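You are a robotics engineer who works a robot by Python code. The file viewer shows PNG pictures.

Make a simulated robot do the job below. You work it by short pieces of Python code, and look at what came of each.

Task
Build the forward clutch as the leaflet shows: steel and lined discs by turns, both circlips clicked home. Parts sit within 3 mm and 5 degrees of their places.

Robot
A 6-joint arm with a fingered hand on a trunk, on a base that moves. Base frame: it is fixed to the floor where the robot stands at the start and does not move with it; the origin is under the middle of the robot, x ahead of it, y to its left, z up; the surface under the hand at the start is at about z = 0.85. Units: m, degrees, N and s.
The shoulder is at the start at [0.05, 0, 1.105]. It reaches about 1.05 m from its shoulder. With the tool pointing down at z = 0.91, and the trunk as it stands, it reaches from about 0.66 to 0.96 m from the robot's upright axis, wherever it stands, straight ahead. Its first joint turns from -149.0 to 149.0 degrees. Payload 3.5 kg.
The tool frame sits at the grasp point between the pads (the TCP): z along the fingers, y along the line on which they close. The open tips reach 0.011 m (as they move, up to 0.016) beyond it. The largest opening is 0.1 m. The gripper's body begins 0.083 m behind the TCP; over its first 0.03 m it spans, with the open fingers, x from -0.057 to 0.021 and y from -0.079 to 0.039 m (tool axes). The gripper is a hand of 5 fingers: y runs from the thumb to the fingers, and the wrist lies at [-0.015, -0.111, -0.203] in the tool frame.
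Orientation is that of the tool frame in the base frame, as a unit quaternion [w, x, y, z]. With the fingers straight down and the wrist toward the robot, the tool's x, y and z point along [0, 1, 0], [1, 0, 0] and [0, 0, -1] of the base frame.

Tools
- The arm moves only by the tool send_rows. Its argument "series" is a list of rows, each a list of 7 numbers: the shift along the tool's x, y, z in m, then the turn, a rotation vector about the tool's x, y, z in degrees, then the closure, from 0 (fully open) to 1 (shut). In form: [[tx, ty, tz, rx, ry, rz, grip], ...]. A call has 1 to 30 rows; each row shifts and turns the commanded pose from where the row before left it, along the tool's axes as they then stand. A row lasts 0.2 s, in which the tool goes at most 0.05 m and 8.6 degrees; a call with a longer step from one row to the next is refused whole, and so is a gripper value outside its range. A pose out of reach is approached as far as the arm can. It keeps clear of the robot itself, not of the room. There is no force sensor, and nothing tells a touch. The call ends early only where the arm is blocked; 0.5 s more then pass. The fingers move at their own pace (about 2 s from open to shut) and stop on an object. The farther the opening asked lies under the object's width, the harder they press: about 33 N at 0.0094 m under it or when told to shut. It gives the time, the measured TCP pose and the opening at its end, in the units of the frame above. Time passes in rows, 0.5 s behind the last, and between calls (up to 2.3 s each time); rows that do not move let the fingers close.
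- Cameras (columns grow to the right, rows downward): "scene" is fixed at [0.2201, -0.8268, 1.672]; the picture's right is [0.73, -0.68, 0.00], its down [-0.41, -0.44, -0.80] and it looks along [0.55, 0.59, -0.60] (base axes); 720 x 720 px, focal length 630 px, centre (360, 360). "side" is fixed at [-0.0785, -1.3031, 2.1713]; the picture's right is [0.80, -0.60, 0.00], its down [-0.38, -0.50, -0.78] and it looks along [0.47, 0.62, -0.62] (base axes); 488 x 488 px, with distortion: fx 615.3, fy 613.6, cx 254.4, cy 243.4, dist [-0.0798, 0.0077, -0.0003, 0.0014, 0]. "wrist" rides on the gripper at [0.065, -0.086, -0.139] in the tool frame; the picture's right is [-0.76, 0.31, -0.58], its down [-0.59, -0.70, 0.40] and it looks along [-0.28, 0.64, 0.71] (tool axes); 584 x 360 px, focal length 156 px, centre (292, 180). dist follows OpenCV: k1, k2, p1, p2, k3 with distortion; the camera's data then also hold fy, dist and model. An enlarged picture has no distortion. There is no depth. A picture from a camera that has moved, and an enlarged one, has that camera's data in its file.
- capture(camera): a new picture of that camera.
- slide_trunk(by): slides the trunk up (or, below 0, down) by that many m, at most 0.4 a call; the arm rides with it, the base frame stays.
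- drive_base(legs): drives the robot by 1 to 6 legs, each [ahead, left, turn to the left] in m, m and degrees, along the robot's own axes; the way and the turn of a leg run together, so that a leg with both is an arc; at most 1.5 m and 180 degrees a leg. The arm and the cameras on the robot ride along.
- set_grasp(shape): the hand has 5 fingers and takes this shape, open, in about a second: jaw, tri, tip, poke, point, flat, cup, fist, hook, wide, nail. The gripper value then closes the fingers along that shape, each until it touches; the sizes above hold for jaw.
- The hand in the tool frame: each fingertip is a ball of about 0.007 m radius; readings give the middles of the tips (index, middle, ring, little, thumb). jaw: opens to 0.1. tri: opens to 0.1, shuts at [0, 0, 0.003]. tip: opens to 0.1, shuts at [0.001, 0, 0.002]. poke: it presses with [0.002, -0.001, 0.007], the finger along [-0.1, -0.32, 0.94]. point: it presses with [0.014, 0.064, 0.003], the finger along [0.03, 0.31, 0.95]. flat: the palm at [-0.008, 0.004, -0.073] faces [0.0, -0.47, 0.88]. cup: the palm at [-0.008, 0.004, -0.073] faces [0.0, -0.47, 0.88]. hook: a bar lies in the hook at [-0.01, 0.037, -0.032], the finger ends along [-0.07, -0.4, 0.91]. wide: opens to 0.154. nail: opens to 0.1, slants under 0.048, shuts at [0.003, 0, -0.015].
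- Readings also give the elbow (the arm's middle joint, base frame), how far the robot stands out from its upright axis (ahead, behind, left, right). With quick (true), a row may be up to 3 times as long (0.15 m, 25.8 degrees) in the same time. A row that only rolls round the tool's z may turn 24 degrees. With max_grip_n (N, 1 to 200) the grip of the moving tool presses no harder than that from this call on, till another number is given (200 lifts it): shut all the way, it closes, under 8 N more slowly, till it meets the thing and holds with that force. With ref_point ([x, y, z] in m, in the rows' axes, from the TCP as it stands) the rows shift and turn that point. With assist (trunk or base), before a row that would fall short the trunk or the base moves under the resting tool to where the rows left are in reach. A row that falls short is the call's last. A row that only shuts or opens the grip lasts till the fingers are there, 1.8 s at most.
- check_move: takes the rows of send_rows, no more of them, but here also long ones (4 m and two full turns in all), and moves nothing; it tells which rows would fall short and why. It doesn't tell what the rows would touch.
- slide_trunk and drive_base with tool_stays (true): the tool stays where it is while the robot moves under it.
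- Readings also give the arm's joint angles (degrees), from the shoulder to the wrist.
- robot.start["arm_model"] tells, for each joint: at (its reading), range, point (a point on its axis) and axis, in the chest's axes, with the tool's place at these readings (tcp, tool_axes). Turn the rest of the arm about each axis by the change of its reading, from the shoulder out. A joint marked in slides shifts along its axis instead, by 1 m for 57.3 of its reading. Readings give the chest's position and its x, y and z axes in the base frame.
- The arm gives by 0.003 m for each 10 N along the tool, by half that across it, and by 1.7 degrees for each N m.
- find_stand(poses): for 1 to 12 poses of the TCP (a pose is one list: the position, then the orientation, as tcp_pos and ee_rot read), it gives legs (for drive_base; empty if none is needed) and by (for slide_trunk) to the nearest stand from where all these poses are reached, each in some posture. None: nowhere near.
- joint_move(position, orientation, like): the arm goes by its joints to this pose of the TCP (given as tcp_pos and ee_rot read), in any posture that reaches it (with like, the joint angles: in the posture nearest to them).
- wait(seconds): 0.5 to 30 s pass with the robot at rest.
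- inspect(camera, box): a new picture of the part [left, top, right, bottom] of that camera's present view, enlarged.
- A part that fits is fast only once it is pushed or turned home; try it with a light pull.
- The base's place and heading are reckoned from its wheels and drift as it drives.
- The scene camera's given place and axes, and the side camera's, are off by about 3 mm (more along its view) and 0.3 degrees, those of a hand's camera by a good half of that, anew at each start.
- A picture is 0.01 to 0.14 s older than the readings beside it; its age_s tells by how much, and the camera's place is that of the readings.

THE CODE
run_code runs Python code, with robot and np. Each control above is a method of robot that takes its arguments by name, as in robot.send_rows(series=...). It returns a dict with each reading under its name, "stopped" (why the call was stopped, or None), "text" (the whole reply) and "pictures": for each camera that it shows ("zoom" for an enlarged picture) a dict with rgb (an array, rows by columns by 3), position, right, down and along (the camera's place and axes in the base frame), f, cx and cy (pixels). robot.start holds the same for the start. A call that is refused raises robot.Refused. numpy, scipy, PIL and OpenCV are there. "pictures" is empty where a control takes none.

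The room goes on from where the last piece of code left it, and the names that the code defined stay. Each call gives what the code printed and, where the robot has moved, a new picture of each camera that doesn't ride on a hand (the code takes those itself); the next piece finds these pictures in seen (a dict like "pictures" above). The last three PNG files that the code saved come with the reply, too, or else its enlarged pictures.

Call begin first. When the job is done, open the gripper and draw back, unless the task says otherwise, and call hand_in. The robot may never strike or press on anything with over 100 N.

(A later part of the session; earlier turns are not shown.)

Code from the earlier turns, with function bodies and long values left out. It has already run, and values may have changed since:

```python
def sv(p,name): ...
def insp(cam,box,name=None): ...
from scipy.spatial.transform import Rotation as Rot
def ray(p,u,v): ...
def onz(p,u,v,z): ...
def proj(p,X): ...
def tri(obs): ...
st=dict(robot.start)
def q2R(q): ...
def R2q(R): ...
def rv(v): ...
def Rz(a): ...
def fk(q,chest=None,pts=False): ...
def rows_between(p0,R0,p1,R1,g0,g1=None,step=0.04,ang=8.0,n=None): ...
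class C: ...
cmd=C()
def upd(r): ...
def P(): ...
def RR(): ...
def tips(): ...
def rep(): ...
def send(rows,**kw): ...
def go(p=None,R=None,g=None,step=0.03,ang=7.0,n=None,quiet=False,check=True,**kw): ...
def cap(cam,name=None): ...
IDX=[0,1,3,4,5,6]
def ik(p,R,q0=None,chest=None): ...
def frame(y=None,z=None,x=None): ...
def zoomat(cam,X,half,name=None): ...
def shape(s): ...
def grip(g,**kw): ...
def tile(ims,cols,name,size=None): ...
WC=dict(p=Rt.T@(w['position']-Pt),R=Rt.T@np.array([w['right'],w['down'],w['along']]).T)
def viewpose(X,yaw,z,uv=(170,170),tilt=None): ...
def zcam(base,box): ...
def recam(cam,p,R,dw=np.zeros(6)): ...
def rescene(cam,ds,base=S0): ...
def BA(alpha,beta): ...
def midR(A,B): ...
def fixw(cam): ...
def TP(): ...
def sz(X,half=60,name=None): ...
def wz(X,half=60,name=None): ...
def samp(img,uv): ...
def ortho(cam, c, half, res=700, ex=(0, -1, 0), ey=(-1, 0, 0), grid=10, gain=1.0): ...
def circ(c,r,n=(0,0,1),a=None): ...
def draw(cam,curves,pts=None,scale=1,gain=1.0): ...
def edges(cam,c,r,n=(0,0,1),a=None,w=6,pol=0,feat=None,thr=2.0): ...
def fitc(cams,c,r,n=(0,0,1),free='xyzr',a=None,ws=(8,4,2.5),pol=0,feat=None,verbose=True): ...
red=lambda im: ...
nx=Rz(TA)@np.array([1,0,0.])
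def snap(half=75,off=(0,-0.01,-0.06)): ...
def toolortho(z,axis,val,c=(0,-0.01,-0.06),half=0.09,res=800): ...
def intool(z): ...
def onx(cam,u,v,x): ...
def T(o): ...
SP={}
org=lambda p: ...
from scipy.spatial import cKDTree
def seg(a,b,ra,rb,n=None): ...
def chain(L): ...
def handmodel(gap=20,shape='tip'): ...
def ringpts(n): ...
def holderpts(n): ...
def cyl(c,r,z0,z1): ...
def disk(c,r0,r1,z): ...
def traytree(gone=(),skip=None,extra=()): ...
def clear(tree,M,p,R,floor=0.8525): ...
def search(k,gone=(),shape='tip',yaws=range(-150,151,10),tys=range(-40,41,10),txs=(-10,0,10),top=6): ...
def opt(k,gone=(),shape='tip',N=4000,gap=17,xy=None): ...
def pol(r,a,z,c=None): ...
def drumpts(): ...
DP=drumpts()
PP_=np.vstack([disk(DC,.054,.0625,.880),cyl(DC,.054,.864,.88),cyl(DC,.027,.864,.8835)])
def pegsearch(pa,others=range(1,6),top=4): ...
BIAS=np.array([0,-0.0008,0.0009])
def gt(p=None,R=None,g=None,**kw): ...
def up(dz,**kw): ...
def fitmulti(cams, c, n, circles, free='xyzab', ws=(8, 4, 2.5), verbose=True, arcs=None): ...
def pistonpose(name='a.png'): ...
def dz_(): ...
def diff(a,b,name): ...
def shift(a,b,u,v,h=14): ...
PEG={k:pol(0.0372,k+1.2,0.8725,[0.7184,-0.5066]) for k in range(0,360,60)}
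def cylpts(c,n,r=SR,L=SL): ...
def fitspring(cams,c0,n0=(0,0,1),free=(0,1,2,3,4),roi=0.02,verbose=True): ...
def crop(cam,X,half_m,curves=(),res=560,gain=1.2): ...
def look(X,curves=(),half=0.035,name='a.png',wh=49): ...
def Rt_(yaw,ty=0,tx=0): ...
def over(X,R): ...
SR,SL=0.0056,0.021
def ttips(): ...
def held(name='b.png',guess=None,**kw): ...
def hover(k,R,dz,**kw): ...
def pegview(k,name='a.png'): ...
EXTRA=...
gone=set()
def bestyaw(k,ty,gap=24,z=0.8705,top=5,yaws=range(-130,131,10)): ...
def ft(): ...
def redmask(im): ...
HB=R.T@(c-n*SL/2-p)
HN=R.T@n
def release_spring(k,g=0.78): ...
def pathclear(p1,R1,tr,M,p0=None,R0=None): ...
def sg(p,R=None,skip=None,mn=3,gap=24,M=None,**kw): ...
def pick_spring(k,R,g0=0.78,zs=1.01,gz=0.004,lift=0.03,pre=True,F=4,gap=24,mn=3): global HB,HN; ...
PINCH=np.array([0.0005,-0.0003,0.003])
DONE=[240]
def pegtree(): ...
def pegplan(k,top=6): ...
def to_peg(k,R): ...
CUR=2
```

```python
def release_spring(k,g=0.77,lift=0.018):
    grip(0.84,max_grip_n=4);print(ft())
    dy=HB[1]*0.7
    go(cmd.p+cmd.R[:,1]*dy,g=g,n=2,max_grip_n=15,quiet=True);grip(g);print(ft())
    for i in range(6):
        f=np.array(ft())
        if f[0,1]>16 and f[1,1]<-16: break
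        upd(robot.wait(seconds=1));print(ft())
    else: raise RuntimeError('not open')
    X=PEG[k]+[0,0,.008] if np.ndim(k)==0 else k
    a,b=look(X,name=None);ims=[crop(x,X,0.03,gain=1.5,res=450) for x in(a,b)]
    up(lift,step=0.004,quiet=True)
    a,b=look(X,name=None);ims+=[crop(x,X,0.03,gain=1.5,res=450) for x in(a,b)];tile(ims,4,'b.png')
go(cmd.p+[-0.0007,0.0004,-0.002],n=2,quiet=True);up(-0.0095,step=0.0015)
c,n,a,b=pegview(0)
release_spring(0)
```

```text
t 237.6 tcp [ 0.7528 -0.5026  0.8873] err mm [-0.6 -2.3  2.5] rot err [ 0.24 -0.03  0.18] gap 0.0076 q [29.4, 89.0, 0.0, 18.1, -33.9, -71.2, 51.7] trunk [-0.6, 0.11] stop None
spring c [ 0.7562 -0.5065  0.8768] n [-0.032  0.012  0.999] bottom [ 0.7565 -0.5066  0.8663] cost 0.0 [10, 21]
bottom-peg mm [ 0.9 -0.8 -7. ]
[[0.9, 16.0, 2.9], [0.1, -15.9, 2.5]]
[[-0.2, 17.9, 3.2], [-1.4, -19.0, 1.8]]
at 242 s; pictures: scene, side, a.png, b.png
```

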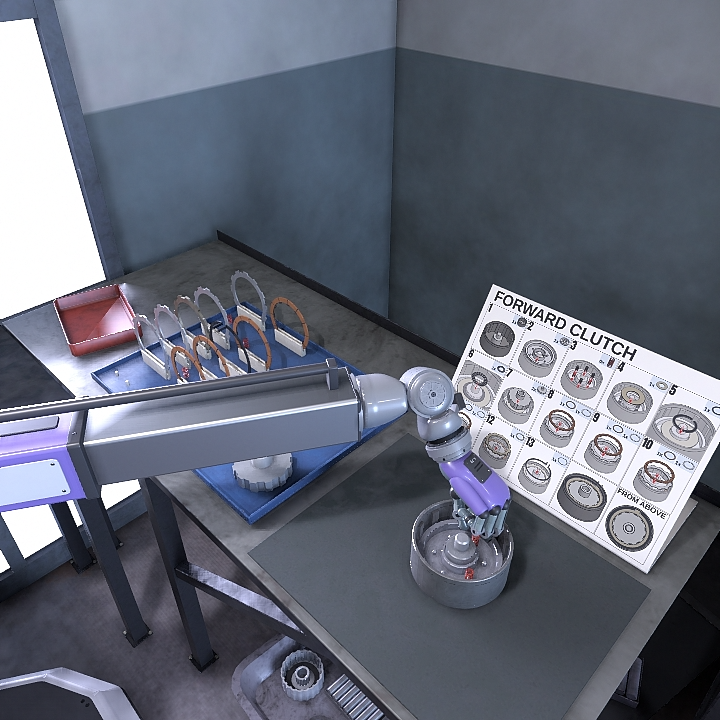

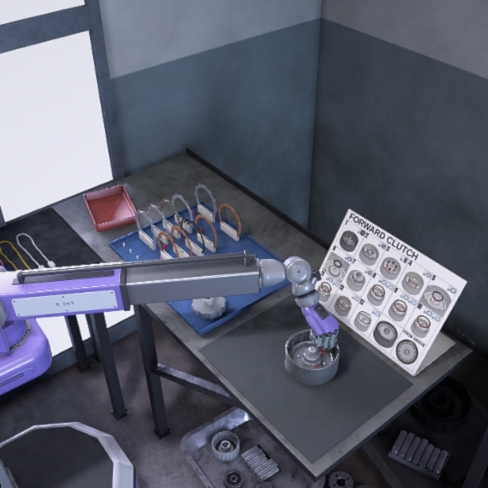

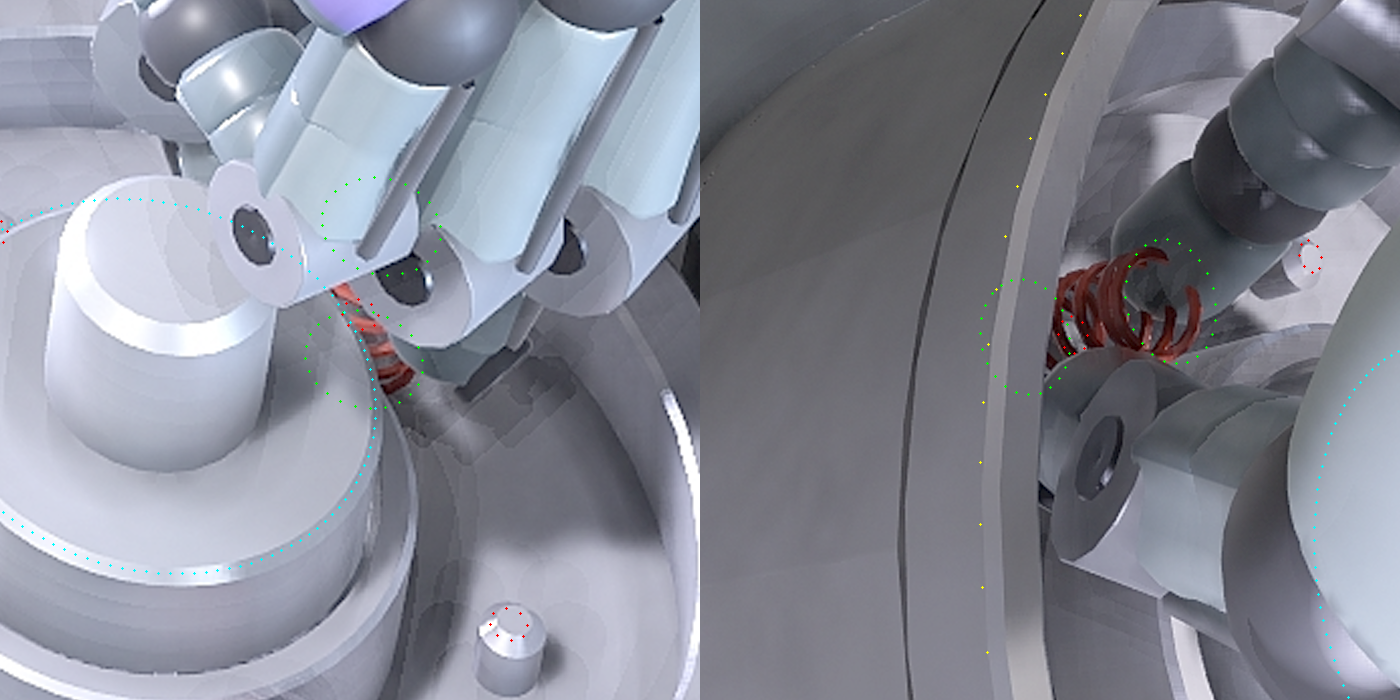

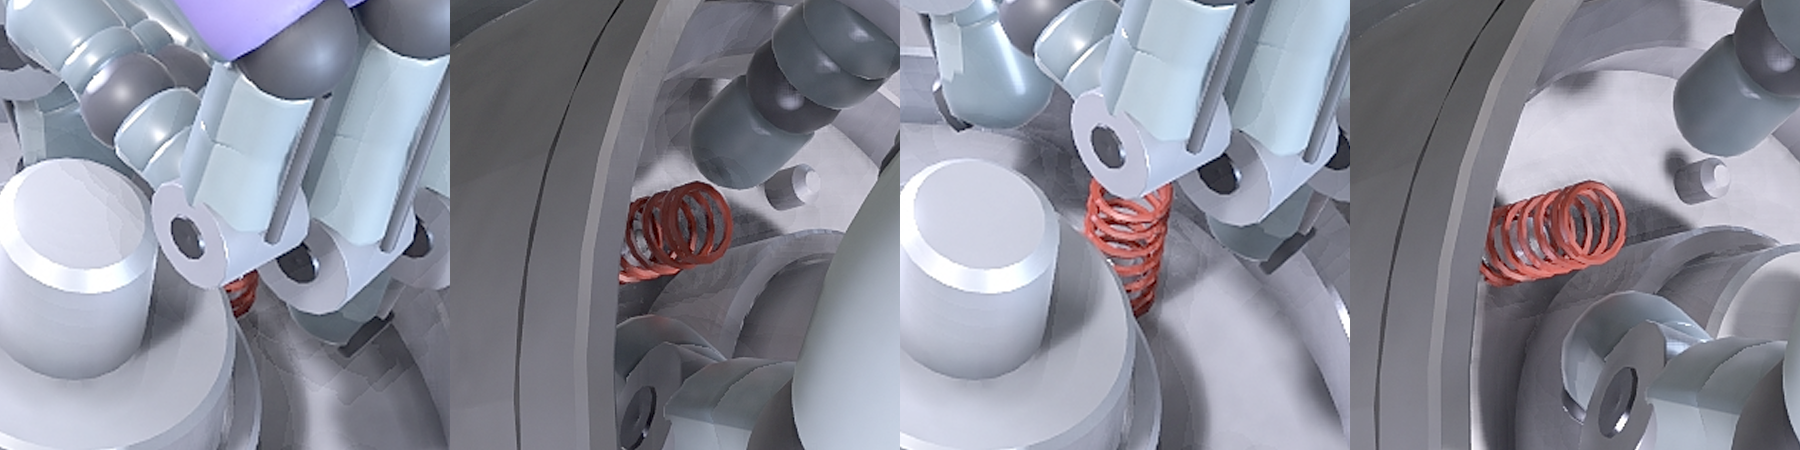

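```python
up(0.03,step=0.01,quiet=True);up(0.08,quiet=True);DONE.append(0);del SP[2]
def grasps(k,tys,txs=(0,),gap=21,z=0.8695,yaws=range(-140,141,5),top=5,reach=True,chest=None):
    tr=traytree(gone,k,EXTRA);M=handmodel(gap);out=[]
    for ty in tys:
      for tx in txs:
        for yaw in yaws:
            R=Rt_(yaw,ty,tx);p=over([*SP[k][:2],z],R);cl=clear(tr,M,p,R)*1000
            if cl<1.5: continue
            best=max((min(clear(tr,M,p+dv*h,R) for h in np.arange(0,.14,.01))*1000,i) for i,dv in enumerate((np.array([0,0,1.]),-R[:,2])))
            if best[0]>1.5:
                q,m,c=ik(p,R,[0,92,0,8,0,-60,0],chest)
                if not reach or(m.min()>0.3 and q[5]>-103): out.append((round(float(best[0]),1),best[1],yaw,ty,tx,q[IDX].round(1).tolist()))
    for o in sorted(out,reverse=True)[:top]: print(k,o)
for k in SP: SP[k][2]=0.8735
grasps(3,(0,5,10,15,20,30));grasps(5,(-10,-5,0,5),(-10,0,10));grasps(6,(-40,-30,-10,-5,0,5),(-20,-10,0,10,20));print();grasps(6,(-10,-5,0,5),(0,),reach=False)
```

```text
3 (4.9, 1, -90, 15, 0, [-25.4, 85.7, 3.8, -39.3, -90.8, 121.7])
3 (4.9, 1, -90, 10, 0, [-24.7, 86.4, 4.7, -37.5, -94.3, 117.8])
3 (4.8, 1, -90, 30, 0, [-27.8, 82.6, 1.5, -46.8, -80.7, 135.2])
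3 (4.8, 1, -90, 20, 0, [-26.2, 84.9, 3.0, -41.5, -87.3, 125.9])
3 (4.7, 1, -90, 5, 0, [-23.9, 86.8, 5.6, -35.8, -97.8, 114.1])
5 (7.1, 1, 95, 0, 0, [-5.4, 87.9, 17.7, 36.9, -88.1, -91.0])
5 (6.7, 1, 95, 0, -10, [-2.9, 86.2, 17.7, 46.8, -89.0, -94.2])
5 (6.4, 0, 95, 0, 10, [-8.1, 89.0, 17.7, 26.9, -87.7, -87.7])
5 (6.3, 1, 100, 0, -10, [-3.0, 86.3, 18.5, 46.5, -92.5, -97.5])
5 (5.9, 1, 75, -5, 10, [-8.7, 89.0, 15.3, 23.6, -74.8, -71.8])
6 (4.1, 1, 0, -40, -20, [-33.3, 81.2, 15.9, -70.3, -65.3, 49.4])
6 (4.1, 1, -15, -30, -20, [-32.9, 82.7, 17.1, -64.7, -72.8, 58.1])
6 (3.6, 1, -5, -40, -20, [-33.6, 81.3, 16.9, -70.1, -70.4, 51.1])
6 (2.9, 1, -10, -30, -20, [-32.6, 82.5, 16.2, -64.6, -68.0, 55.8])
6 (2.8, 1, -10, -40, -20, [-33.9, 81.5, 17.8, -69.8, -75.3, 52.8])

6 (5.7, 1, -80, 0, 0, [-27.8, 88.0, 21.3, -35.6, -99.0, 105.5])
6 (5.5, 0, -90, -5, 0, [-26.9, 88.1, 23.3, -32.2, -108.0, 110.6])
6 (4.9, 1, -75, 0, 0, [-27.9, 88.0, 20.7, -36.3, -96.1, 101.5])
6 (4.9, 0, -95, -5, 0, [-26.6, 88.1, 23.8, -30.7, -110.4, 114.8])
6 (4.0, 1, -85, 0, 0, [-27.6, 88.0, 21.8, -34.7, -101.8, 109.6])
at 244 s; pictures: scene, side
```

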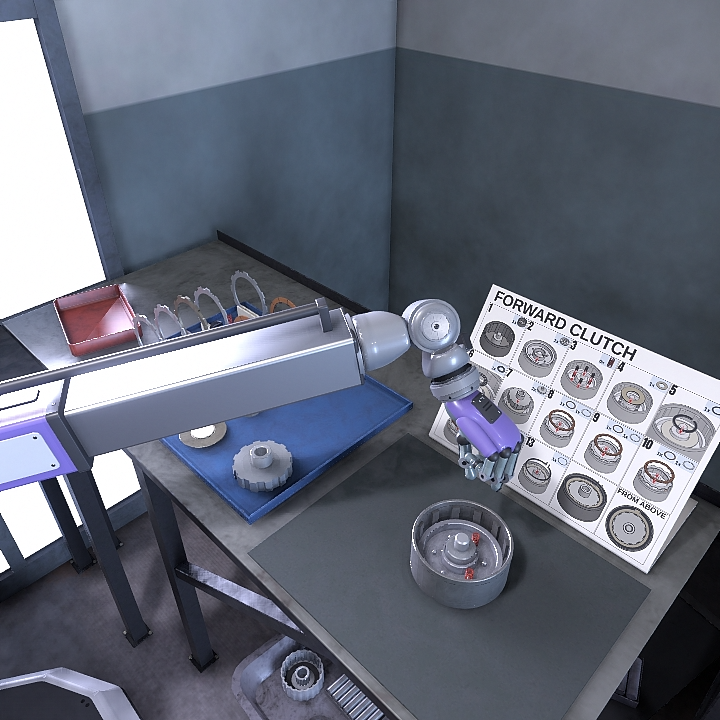

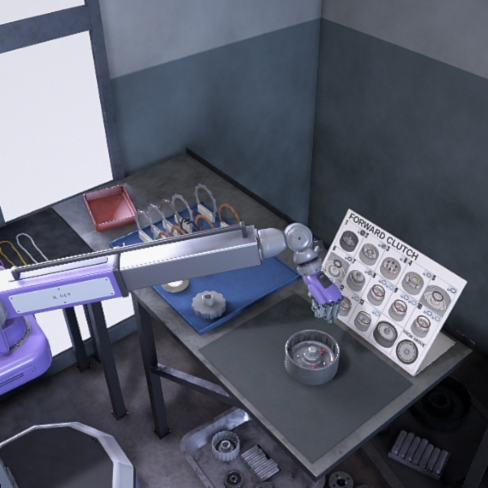

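```python
def armclear(p,R):
    q,m,c=ik(p,R,[0,92,0,8,0,-60,0]);pts=fk(q,pts=True)[2];S=seg(pts[1],pts[5],0.07,0.055,40)
    return (traytree(gone,None,EXTRA).query(S[:,:3])[0]-S[:,3]).min()*1000
def pick_spring(k,R,g0=0.79,gz=0.004,F=4,gap=22,mn=3,dv=None,L=0.15,pre=True):
    top=SP[k][2];dv=-R[:,2] if dv is None else np.array(dv,float);X=np.array([*SP[k][:2],top-gz])
    print('arm clearance',armclear(over(X,R),R).round(0))
    if pre: sg(over(X+dv*L,R),R,g=g0,max_grip_n=15)
    sg(over(X+dv*0.022,R),R,step=0.012,skip=k,gap=gap,mn=mn);rep()
    a,b=look(SP[k],name=None);c,n=fitspring([a,b],SP[k]-[0,0,SL/2],free=(0,1))
    assert np.linalg.norm(c[:2]-SP[k][:2])<0.003
    gt(over([c[0],c[1],top-gz],R),R,step=0.005,quiet=True)
    b=wz(SP[k],49);cw,_=fitspring([b],c,free=(0,1),verbose=False);p,Rm=TP()
    cm=(cw+c)/2;e=p+Rm@PINCH-[cm[0],cm[1],top-gz];print('pinch err',(e*1000).round(1),'wrist-vs-both',((cw-c)*1000).round(1),ft())
    if np.linalg.norm(e)>0.0008: go(cmd.p-e*0.7,quiet=True)
    grip(0.85,max_grip_n=F);ims=[crop(wz(SP[k],49),SP[k],0.025)]
    grip(0.95);upd(robot.wait(seconds=1));print(ft(),st['finger_gap']);ims.append(crop(wz(SP[k],49),SP[k],0.025));tile(ims,2,'b.png',400)
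    go(cmd.p+dv*0.03,step=0.006,quiet=True);print(ft(),st['finger_gap'])
    global HB,HN,CUR,DV
    CUR=k;DV=dv
    c,n,a,b=held('a.png');p,R=TP();HB=R.T@(c-n*SL/2-p);HN=R.T@n
sg([0.66,-0.2,1.04],Rt_(-70,5))
pick_spring(3,Rt_(-88,14))
```

```text
arm clearance 59.0
t 253.0 tcp [0.6014 0.1203 0.8961] err mm [-2.7  0.1  3.4] rot err [-0.15  0.09  0.18] gap 0.0217 q [-25.2, 88.3, 0.0, 3.2, -39.1, -92.1, 117.6] trunk [-0.6, 0.11] stop None
spring c [0.6101 0.1198 0.863 ] n [0. 0. 1.] bottom [0.6101 0.1198 0.8525] cost 1.13 [13, 26]
pinch err [-1.1  0.7  0.7] wrist-vs-both [ 1.  -0.2  0. ] [[1.1, 17.9, 3.6], [0.1, -19.6, 2.4]]
[[2.4, 12.3, 2.1], [1.1, -5.7, 2.7]] 0.0181
[[0.4, 16.1, 2.9], [-0.1, -10.5, 3.3]] 0.0187
spring c [0.6159 0.1203 0.8759] n [-0.125  0.612  0.781] bottom [0.6173 0.1139 0.8677] cost 0.54 [14, 26]
 in tool: bottom [ 6.9  5.4 36. ] axis [ 0.089 -0.616 -0.782]
at 261 s; pictures: scene, side, b.png, a.png
```

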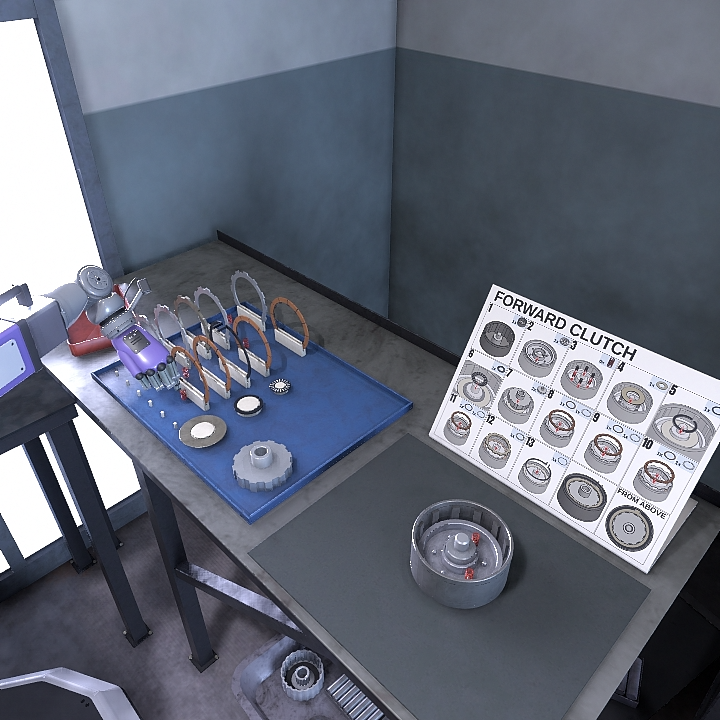

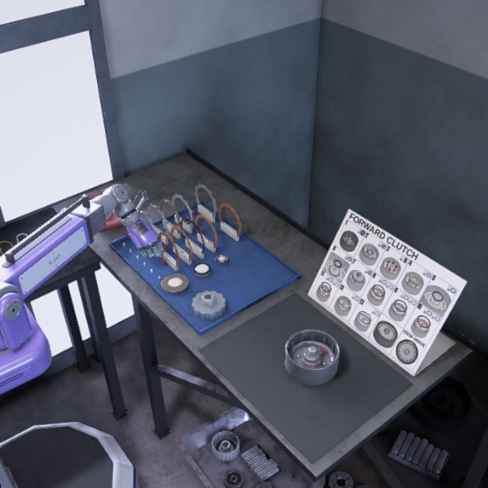

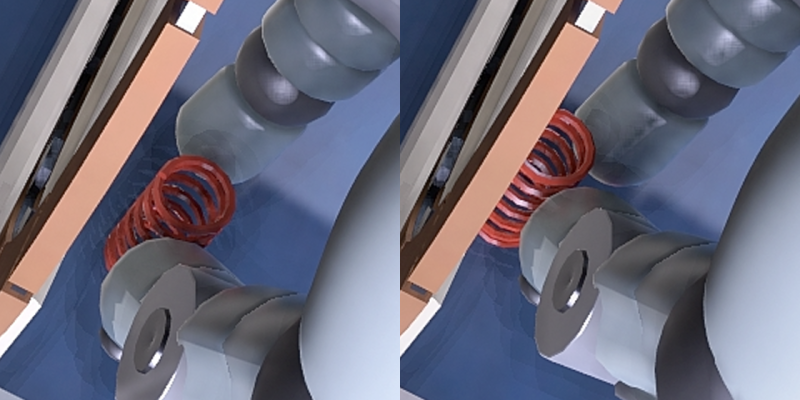

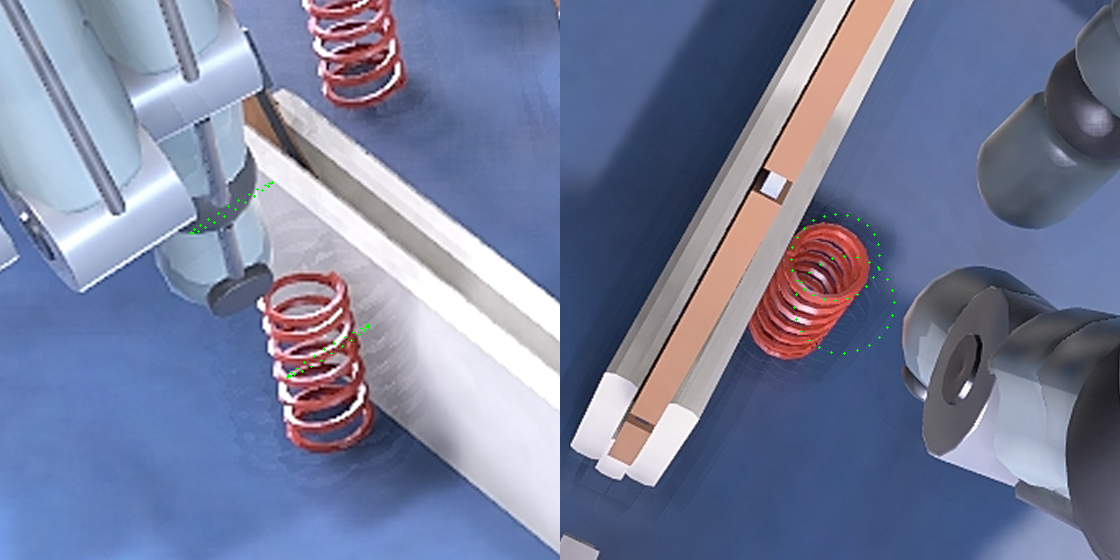

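```python
grip(0.79,max_grip_n=15)
sg(cmd.p+BIAS+DV*0.03,skip=3)
X=np.array([0.617,0.113,0.863]);a=sz(X,60);b=wz(X,49)
c,n=fitspring([a,b],X,free=(0,1));fitspring([a],c,free=(0,1));fitspring([b],c,free=(0,1))
tile([ortho(k,[c[0],c[1],z],0.03,560,grid=5) for k,z in((a,0.8525),(b,0.8525),(b,0.878))],3,'a.png')
```

```text
spring c [0.6173 0.1183 0.863 ] n [0. 0. 1.] bottom [0.6173 0.1183 0.8525] cost 2.19 [18, 29]
spring c [0.6176 0.1187 0.863 ] n [0. 0. 1.] bottom [0.6176 0.1187 0.8525] cost 0.43 [18]
spring c [0.6173 0.1181 0.863 ] n [0. 0. 1.] bottom [0.6173 0.1181 0.8525] cost 0.81 [29]
at 264 s; pictures: scene, side, a.png
```

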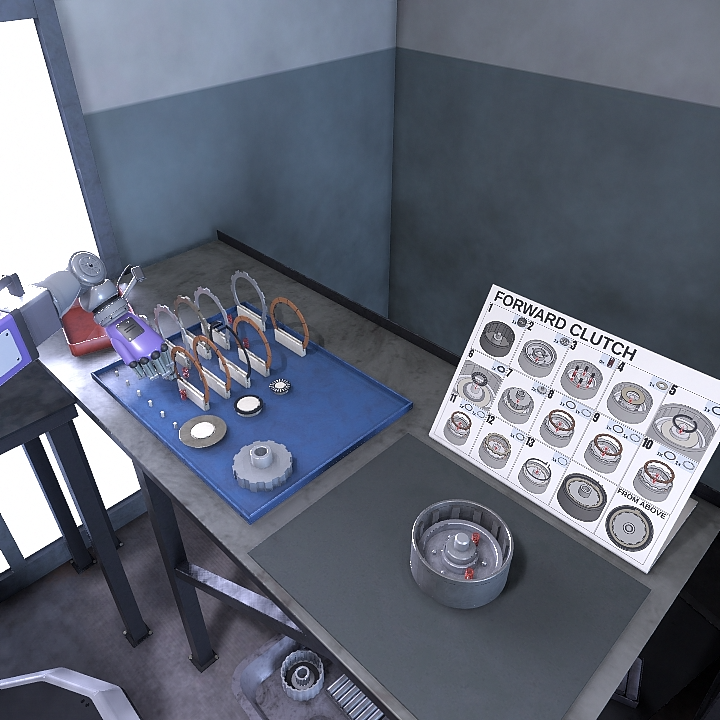

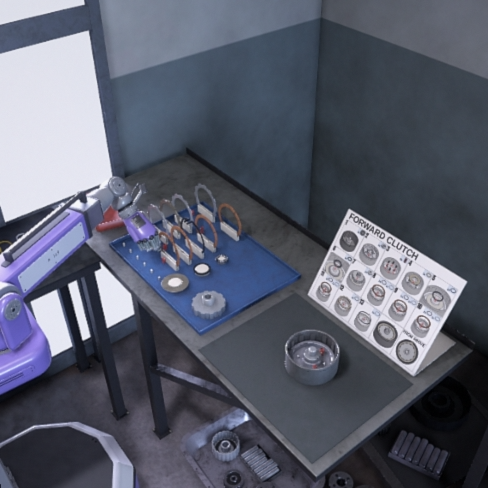

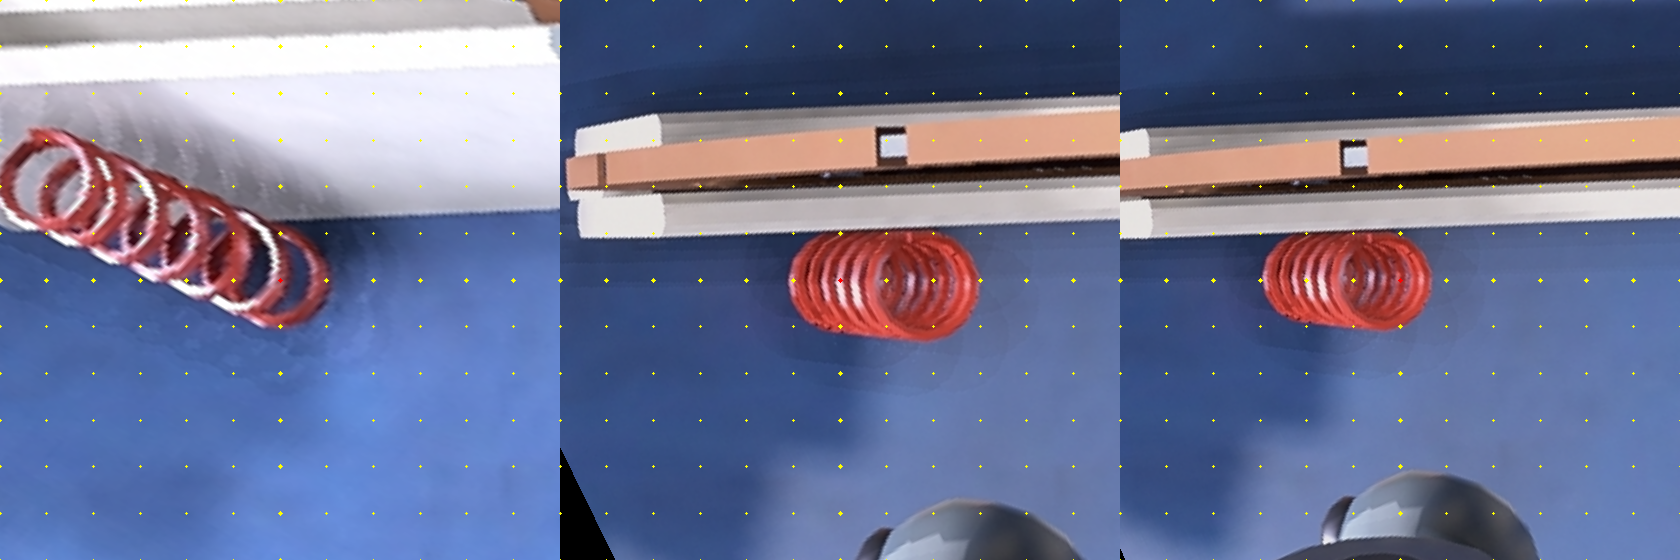

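```python
SP[3]=np.array([0.6174,0.1184,0.8735])
def spring_in_tool(X,gz=0.004):
    b=wz(X,49);cw,_=fitspring([b],[X[0],X[1],X[2]-SL/2],free=(0,1),verbose=False);p,Rm=TP()
    return Rm.T@(np.array([cw[0],cw[1],X[2]-gz])-p),b
def align(X,tgt,gz=0.004,tol=0.0004,it=4):
    for i in range(it):
        s,b=spring_in_tool(X,gz);e=cmd.R@(s-tgt);
        # slide the estimate along the line of sight onto the pinch height
        dray=cmd.R@(s-WC['p']);eh=e-dray*e[2]/dray[2]*0.5
        print(' spring in tool',(s*1000).round(1),'move',(eh*1000).round(1))
        if np.linalg.norm(eh[:2])<tol and abs(e[2])<0.0012: break
        go(cmd.p+eh*0.9,quiet=True,n=1)
    return b
R=Rt_(-88,18);DV=-R[:,2];X=np.array([*SP[3][:2],0.8695])
sg(over(X+DV*0.05-R[:,0]*0.003,R),R,skip=3,mn=1)
gt(over(X-R[:,0]*0.003,R),R,step=0.006)
b=align(SP[3],np.array([0.0005,-0.0008,0.003]))
print(ft());sv(crop(b,SP[3],0.025,[ttips()]),'a.png')
```

```text
t 266.7 tcp [0.6116 0.1188 0.8734] err mm [-1.6  0.   3. ] rot err [-0.1   0.05  0.07] gap 0.0202 q [-25.2, 85.4, 0.0, 3.0, -40.6, -87.0, 122.0] trunk [-0.6, 0.11] stop None
 spring in tool [3.8 1.5 3.7] move [ 3.4 -2.2  0.2]
 spring in tool [ 1.  -1.4  2.2] move [0.2 0.3 0.4]
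[[1.5, 17.2, 3.9], [-0.8, -18.4, 2.9]]
at 267 s; pictures: scene, side, a.png
```

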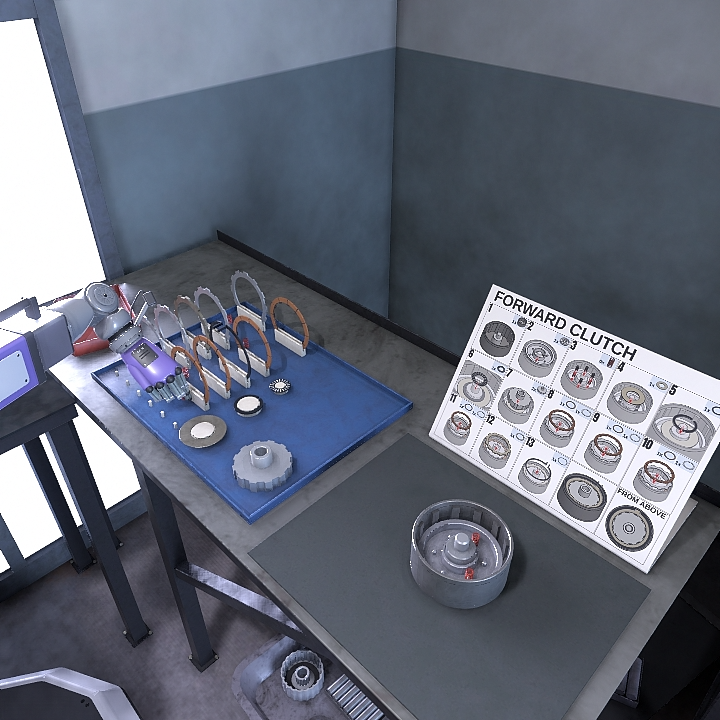

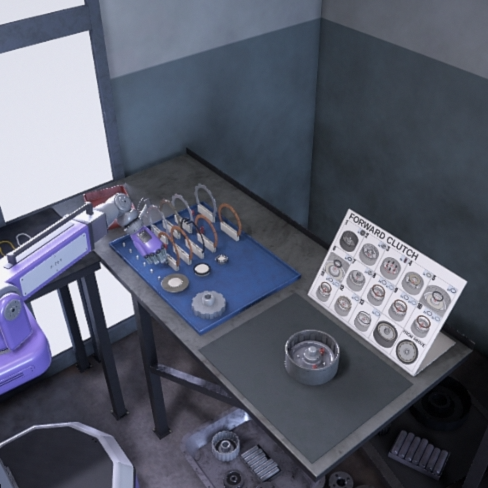

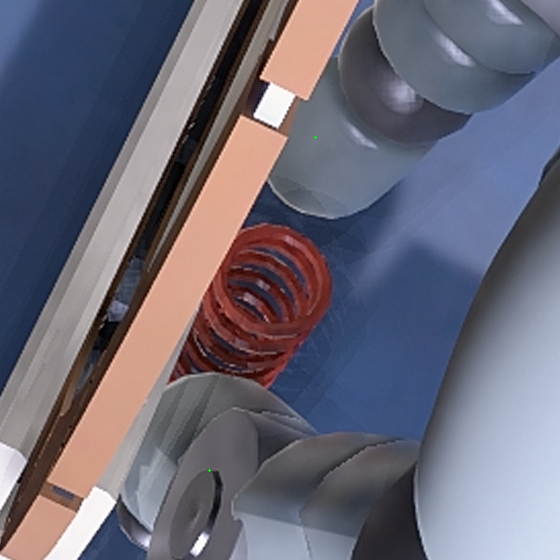

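```python
go(cmd.p+nx*0.0008,n=1,quiet=True)
ims=[crop(wz(SP[3],49),SP[3],0.025,res=450)]
grip(0.87,max_grip_n=2);print(ft());ims.append(crop(wz(SP[3],49),SP[3],0.025,res=450))
grip(0.93);print(ft(),st['finger_gap']);upd(robot.wait(seconds=0.5));print(ft());ims.append(crop(wz(SP[3],49),SP[3],0.025,res=450))
go(cmd.p-nx*0.012+[0,0,0.001],step=0.002,quiet=True);print(ft());X=SP[3]-nx*0.012;ims.append(crop(wz(X,49),X,0.025,res=450));tile(ims,4,'b.png')
c,n,a,b=held('a.png')
```

```text
[[0.7, 13.2, 3.1], [0.2, -15.4, 3.3]]
[[0.7, 13.2, 3.1], [0.2, -15.4, 3.3]] 0.0212
[[0.7, 13.2, 3.1], [0.2, -15.4, 3.3]]
[[-0.2, 16.4, 2.8], [-0.6, -8.6, 2.7]]
spring c [0.6181 0.1169 0.8636] n [-0.002 -0.066  0.998] bottom [0.6181 0.1176 0.8532] cost 0.36 [14, 31]
 in tool: bottom [ 7.3 -1.5 23.2] axis [ 0.303  0.066 -0.951]
at 271 s; pictures: scene, side, b.png, a.png
```

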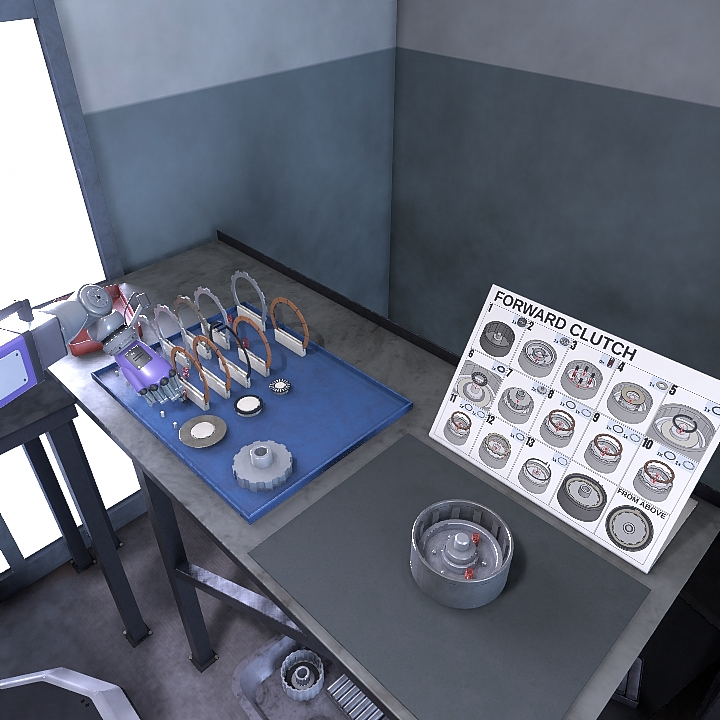

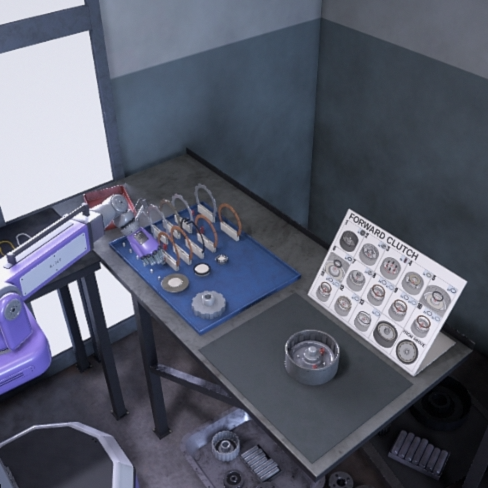

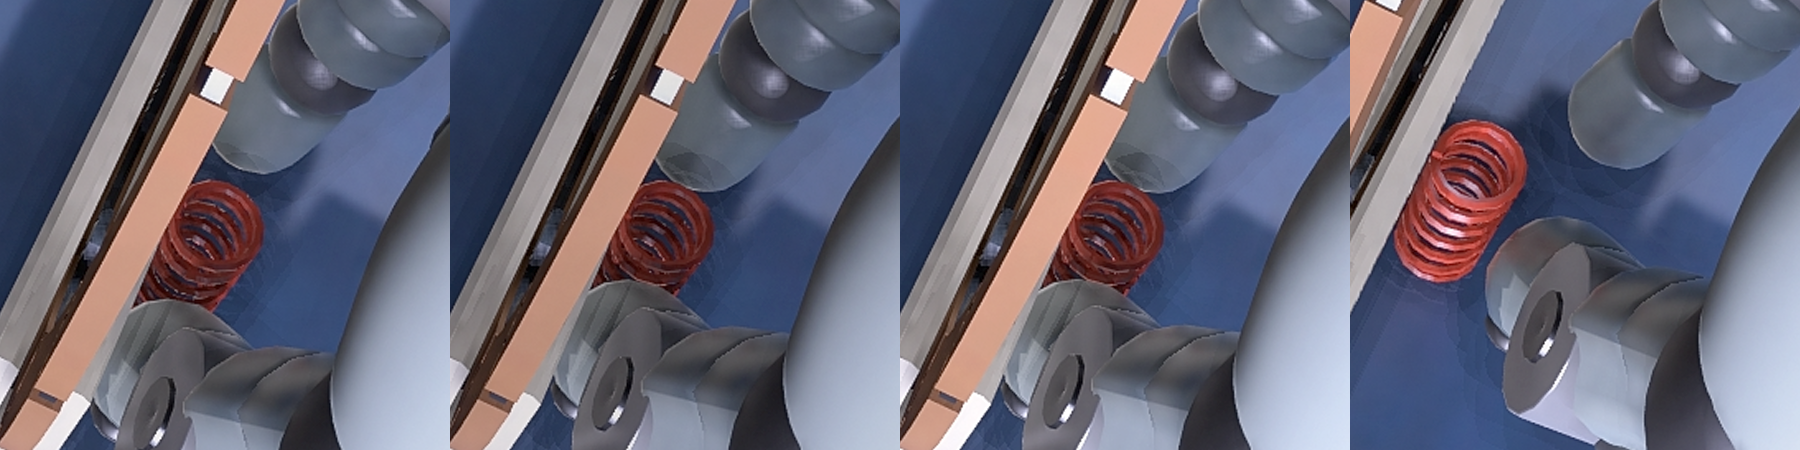

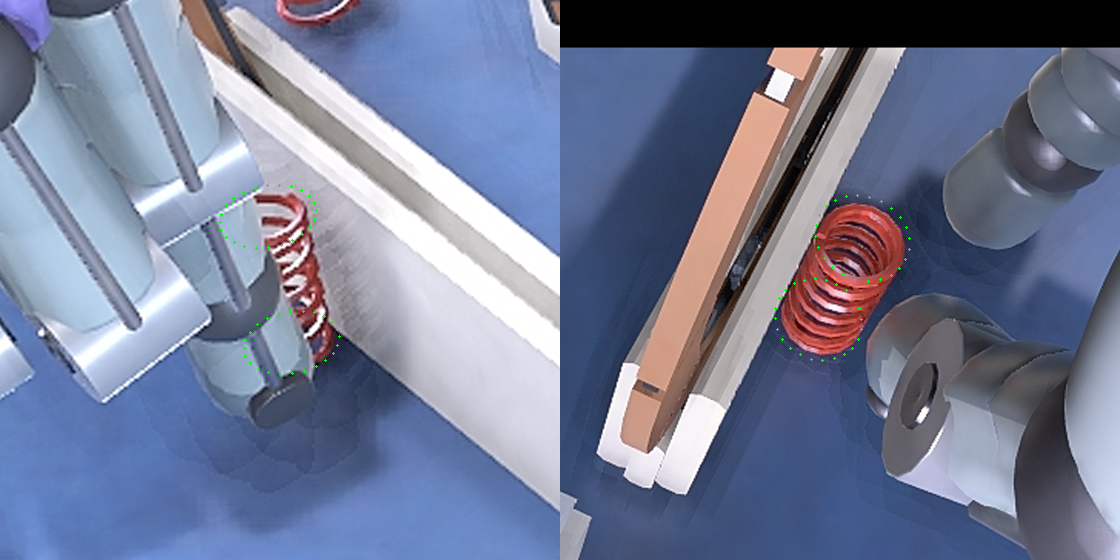

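```python
grip(0.79,max_grip_n=15);print(ft())
SP[3]=np.array([0.6178,0.1178,0.8735])
go(cmd.p+nx*0.009-[0,0,0.001],step=0.003,quiet=True)
b=align(SP[3],np.array([0.0007,-0.0008,0.003]))
ims=[crop(b,SP[3],0.025,res=450)]
grip(0.86,max_grip_n=15);print(ft());ims.append(crop(wz(SP[3],49),SP[3],0.025,res=450))
grip(0.95,max_grip_n=5);print(ft(),st['finger_gap']);upd(robot.wait(seconds=0.5));print(ft());ims.append(crop(wz(SP[3],49),SP[3],0.025,res=450))
go(cmd.p-nx*0.012+[0,0,0.001],step=0.003,quiet=True);print(ft());X=SP[3]-nx*0.012;ims.append(crop(wz(X,49),X,0.025,res=450));tile(ims,4,'b.png')
c,n,a,b=held('a.png')
```

```text
[[-0.1, 17.9, 5.2], [0.0, -18.0, 2.5]]
 spring in tool [ 3.5 -1.3  4. ] move [ 3.   0.6 -0. ]
 spring in tool [ 1.1 -1.1  2.6] move [0.2 0.2 0.3]
[[0.4, 9.7, 1.8], [0.2, -11.9, 0.9]]
[[2.4, 10.8, 3.2], [0.4, -11.2, 1.6]] 0.0115
[[0.7, 9.8, 1.3], [0.2, -10.6, 2.8]]
[[1.8, 10.3, 2.0], [0.0, -11.7, 2.4]]
spring c [0.6075 0.1159 0.8626] n [-0.032 -0.106  0.994] bottom [0.6078 0.117  0.8522] cost 0.06 [11, 21]
 in tool: bottom [-2.8 -0.4 20.6] axis [ 0.273  0.104 -0.956]
at 277 s; pictures: scene, side, b.png, a.png
```

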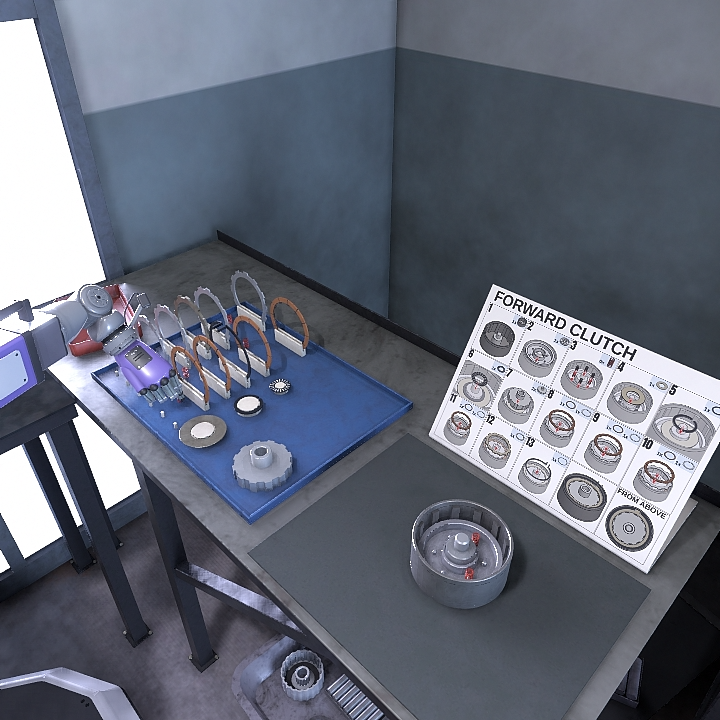

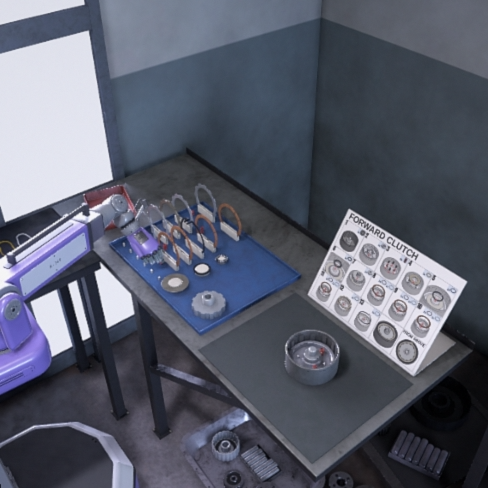

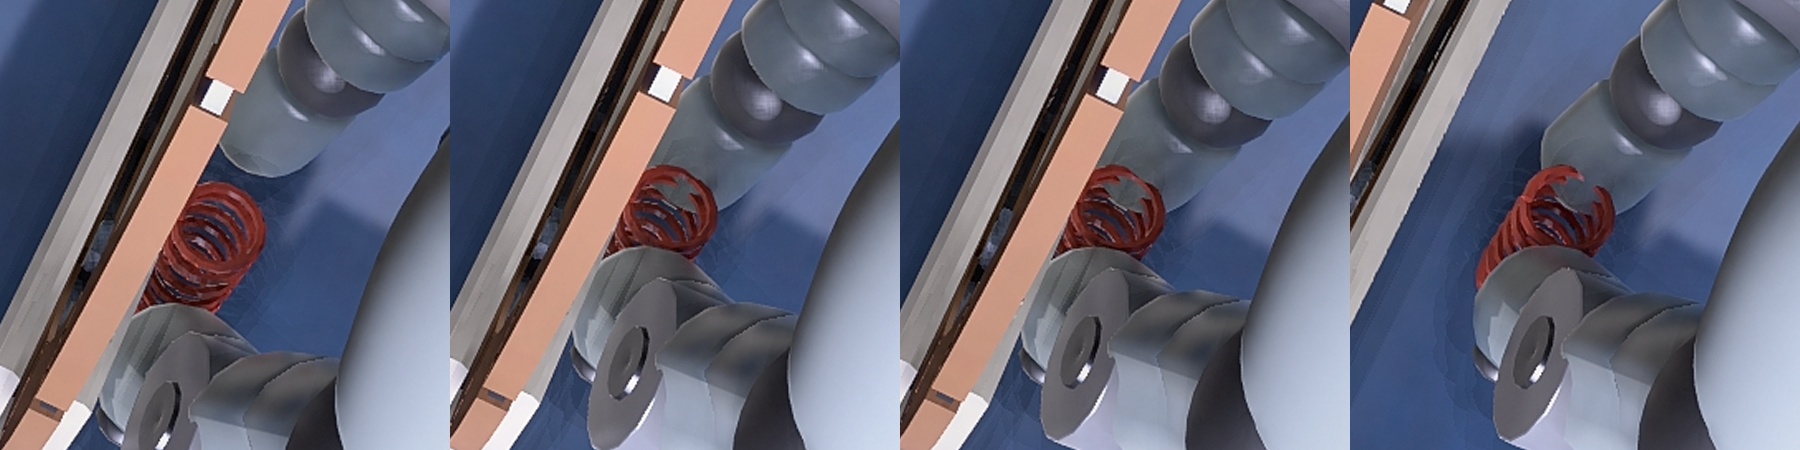

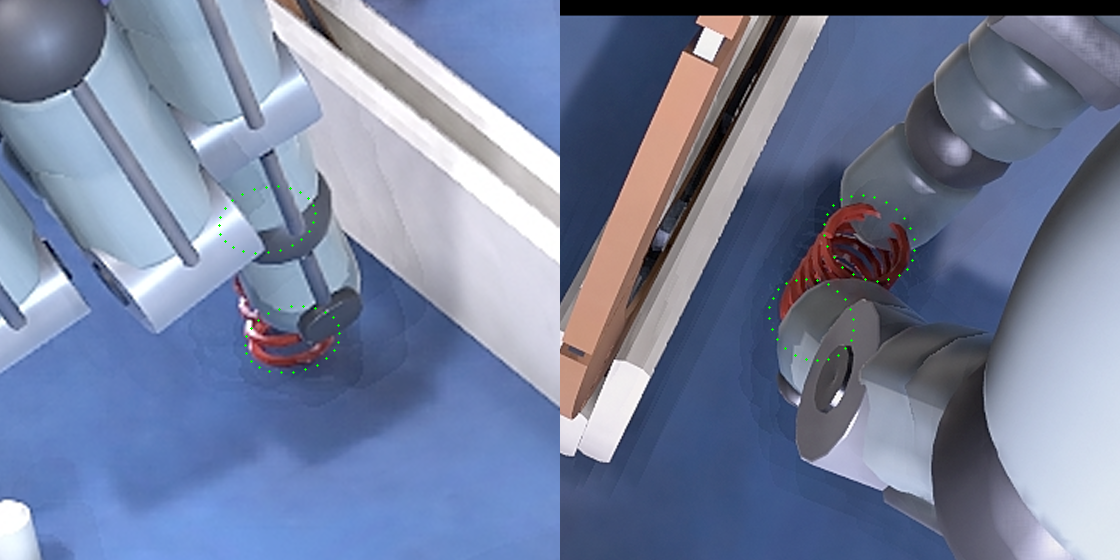

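```python
def remeasure(name='a.png'):
    global HB,HN
    p,R=TP();c,n,a,b=held(name,guess=p+R@(HB+HN*SL/2),n0=R@HN);HB=R.T@(c-n*SL/2-p);HN=R.T@n
def upright(R):
    n=R@HN;w=np.cross(n,[0,0,1]);return Rot.from_rotvec(w/np.linalg.norm(w)*np.arcsin(np.linalg.norm(w))).as_matrix()@R
def set_down(xy,yaw,key):
    R=upright(Rt_(yaw,np.degrees(np.arcsin(HN[0]))));X=np.array([*xy,0.8525])
    sg(X+[0,0,.14]-R@HB,R,skip=CUR);sg(X+[0,0,.012]-R@HB,R,skip=CUR,step=0.02)
    remeasure('c.png');R=upright(cmd.R);gt(X+[0,0,.003]-R@HB,R,step=0.004,quiet=True);remeasure('c.png')
    p,Rm=TP();up(0.8525-(p+Rm@HB)[2],step=0.001,quiet=True)
    release_spring(X+[0,0,.012],g=0.74,lift=0.02)
    a,b=look(X+[0,0,.012],name=None);c,n=fitspring([a,b],X+[0,0,SL/2],free=(0,1));SP[key]=c+[0,0,SL/2]
p,R=TP();HB=R.T@(c-n*SL/2-p);HN=R.T@n;CUR=3
go(cmd.p+DV*0.02,step=0.005,quiet=True);remeasure();sg(cmd.p+BIAS+DV*0.12,skip=3,step=0.02)
sg([0.62,-0.02,1.03],Rt_(-70,16),skip=3)
set_down((0.76,-0.13),-20,3)
```

```text
spring c [0.6011 0.1156 0.8823] n [-0.024 -0.059  0.998] bottom [0.6014 0.1162 0.8719] cost 0.0 [11, 21]
 in tool: bottom [-2.5 -0.1 19.7] axis [ 0.283  0.058 -0.957]
would fall short: row 3 (row 3: joint 3 at its end (1 is at the shoulder); short by 0.019 m and 3.0 degrees; another posture of the arm reaches the last pose; with assist the robot looks for a place from which the rows are in reach)
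fingertips at the last pose, as now bent (base frame): [[0.626, -0.029, 1.031], [0.595, -0.012, 1.074], [0.579, -0.015, 1.077], [0.57, -0.02, 1.081], [0.617, -0.01, 1.03]]
Traceback (most recent call last):
  File "code61", line 16, in <module>
    sg([0.62,-0.02,1.03],Rt_(-70,16),skip=3)
    ~~^^^^^^^^^^^^^^^^^^^^^^^^^^^^^^^^^^^^^^
  File "code51", line 10, in sg
    kw.setdefault('quiet',True);return gt(p,R,**kw)
                                       ~~^^^^^^^^^^
  File "code30", line 4, in gt
    return go(None if p is None else np.asarray(p,float)-BIAS,R,g,**kw)
  File "code8", line 29, in go
    if 'every row is in reach' not in t: print(t); raise RuntimeError('reach')
                                                   ^^^^^^^^^^^^^^^^^^^^^^^^^^^
RuntimeError: reach
at 281 s; pictures: scene, side, a.png
```

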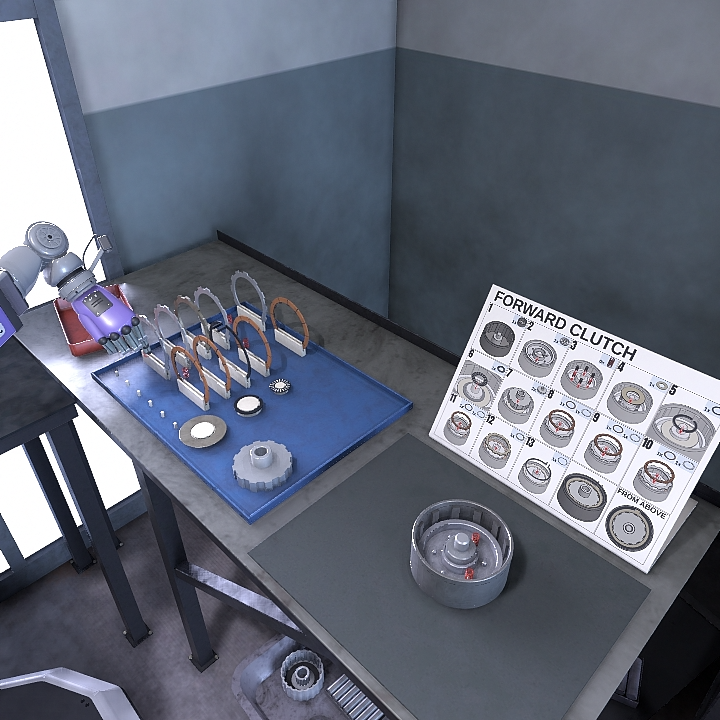

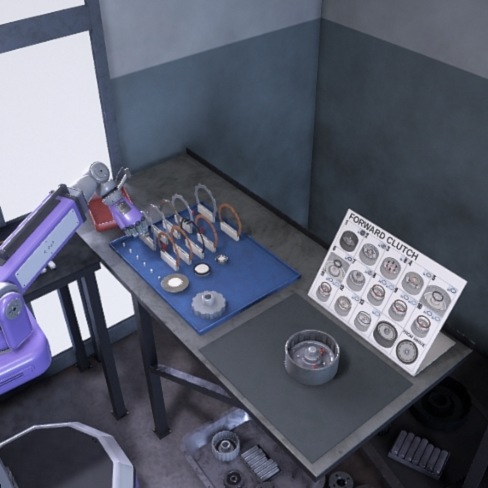

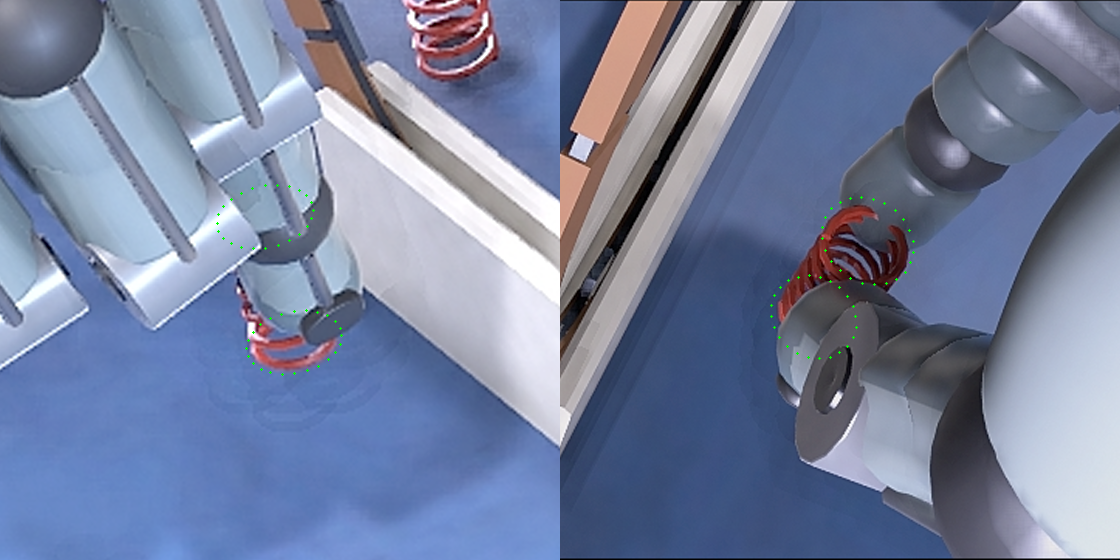

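```python
sg([0.60,0.11,1.04],skip=3);sg([0.72,-0.02,1.04],Rt_(-70,16),skip=3)
set_down((0.76,-0.13),-20,3)
```

```text
spring c [ 0.7606 -0.129   0.8762] n [0.002 0.012 1.   ] bottom [ 0.7606 -0.1291  0.8657] cost 0.0 [16, 25]
 in tool: bottom [-1.6  0.3 20.3] axis [ 0.293  0.056 -0.954]
spring c [ 0.7599 -0.1291  0.8665] n [0.005 0.003 1.   ] bottom [ 0.7598 -0.1292  0.856 ] cost 0.0 [14, 24]
 in tool: bottom [-1.6  0.  20.5] axis [ 0.298  0.059 -0.953]
[[1.2, 15.5, 3.4], [0.2, -14.9, 3.9]]
[[-0.7, 19.8, 4.0], [-0.1, -20.8, 3.4]]
spring c [ 0.759  -0.1285  0.863 ] n [0. 0. 1.] bottom [ 0.759  -0.1285  0.8525] cost 0.85 [20, 25]
at 295 s; pictures: scene, side, c.png, b.png
```

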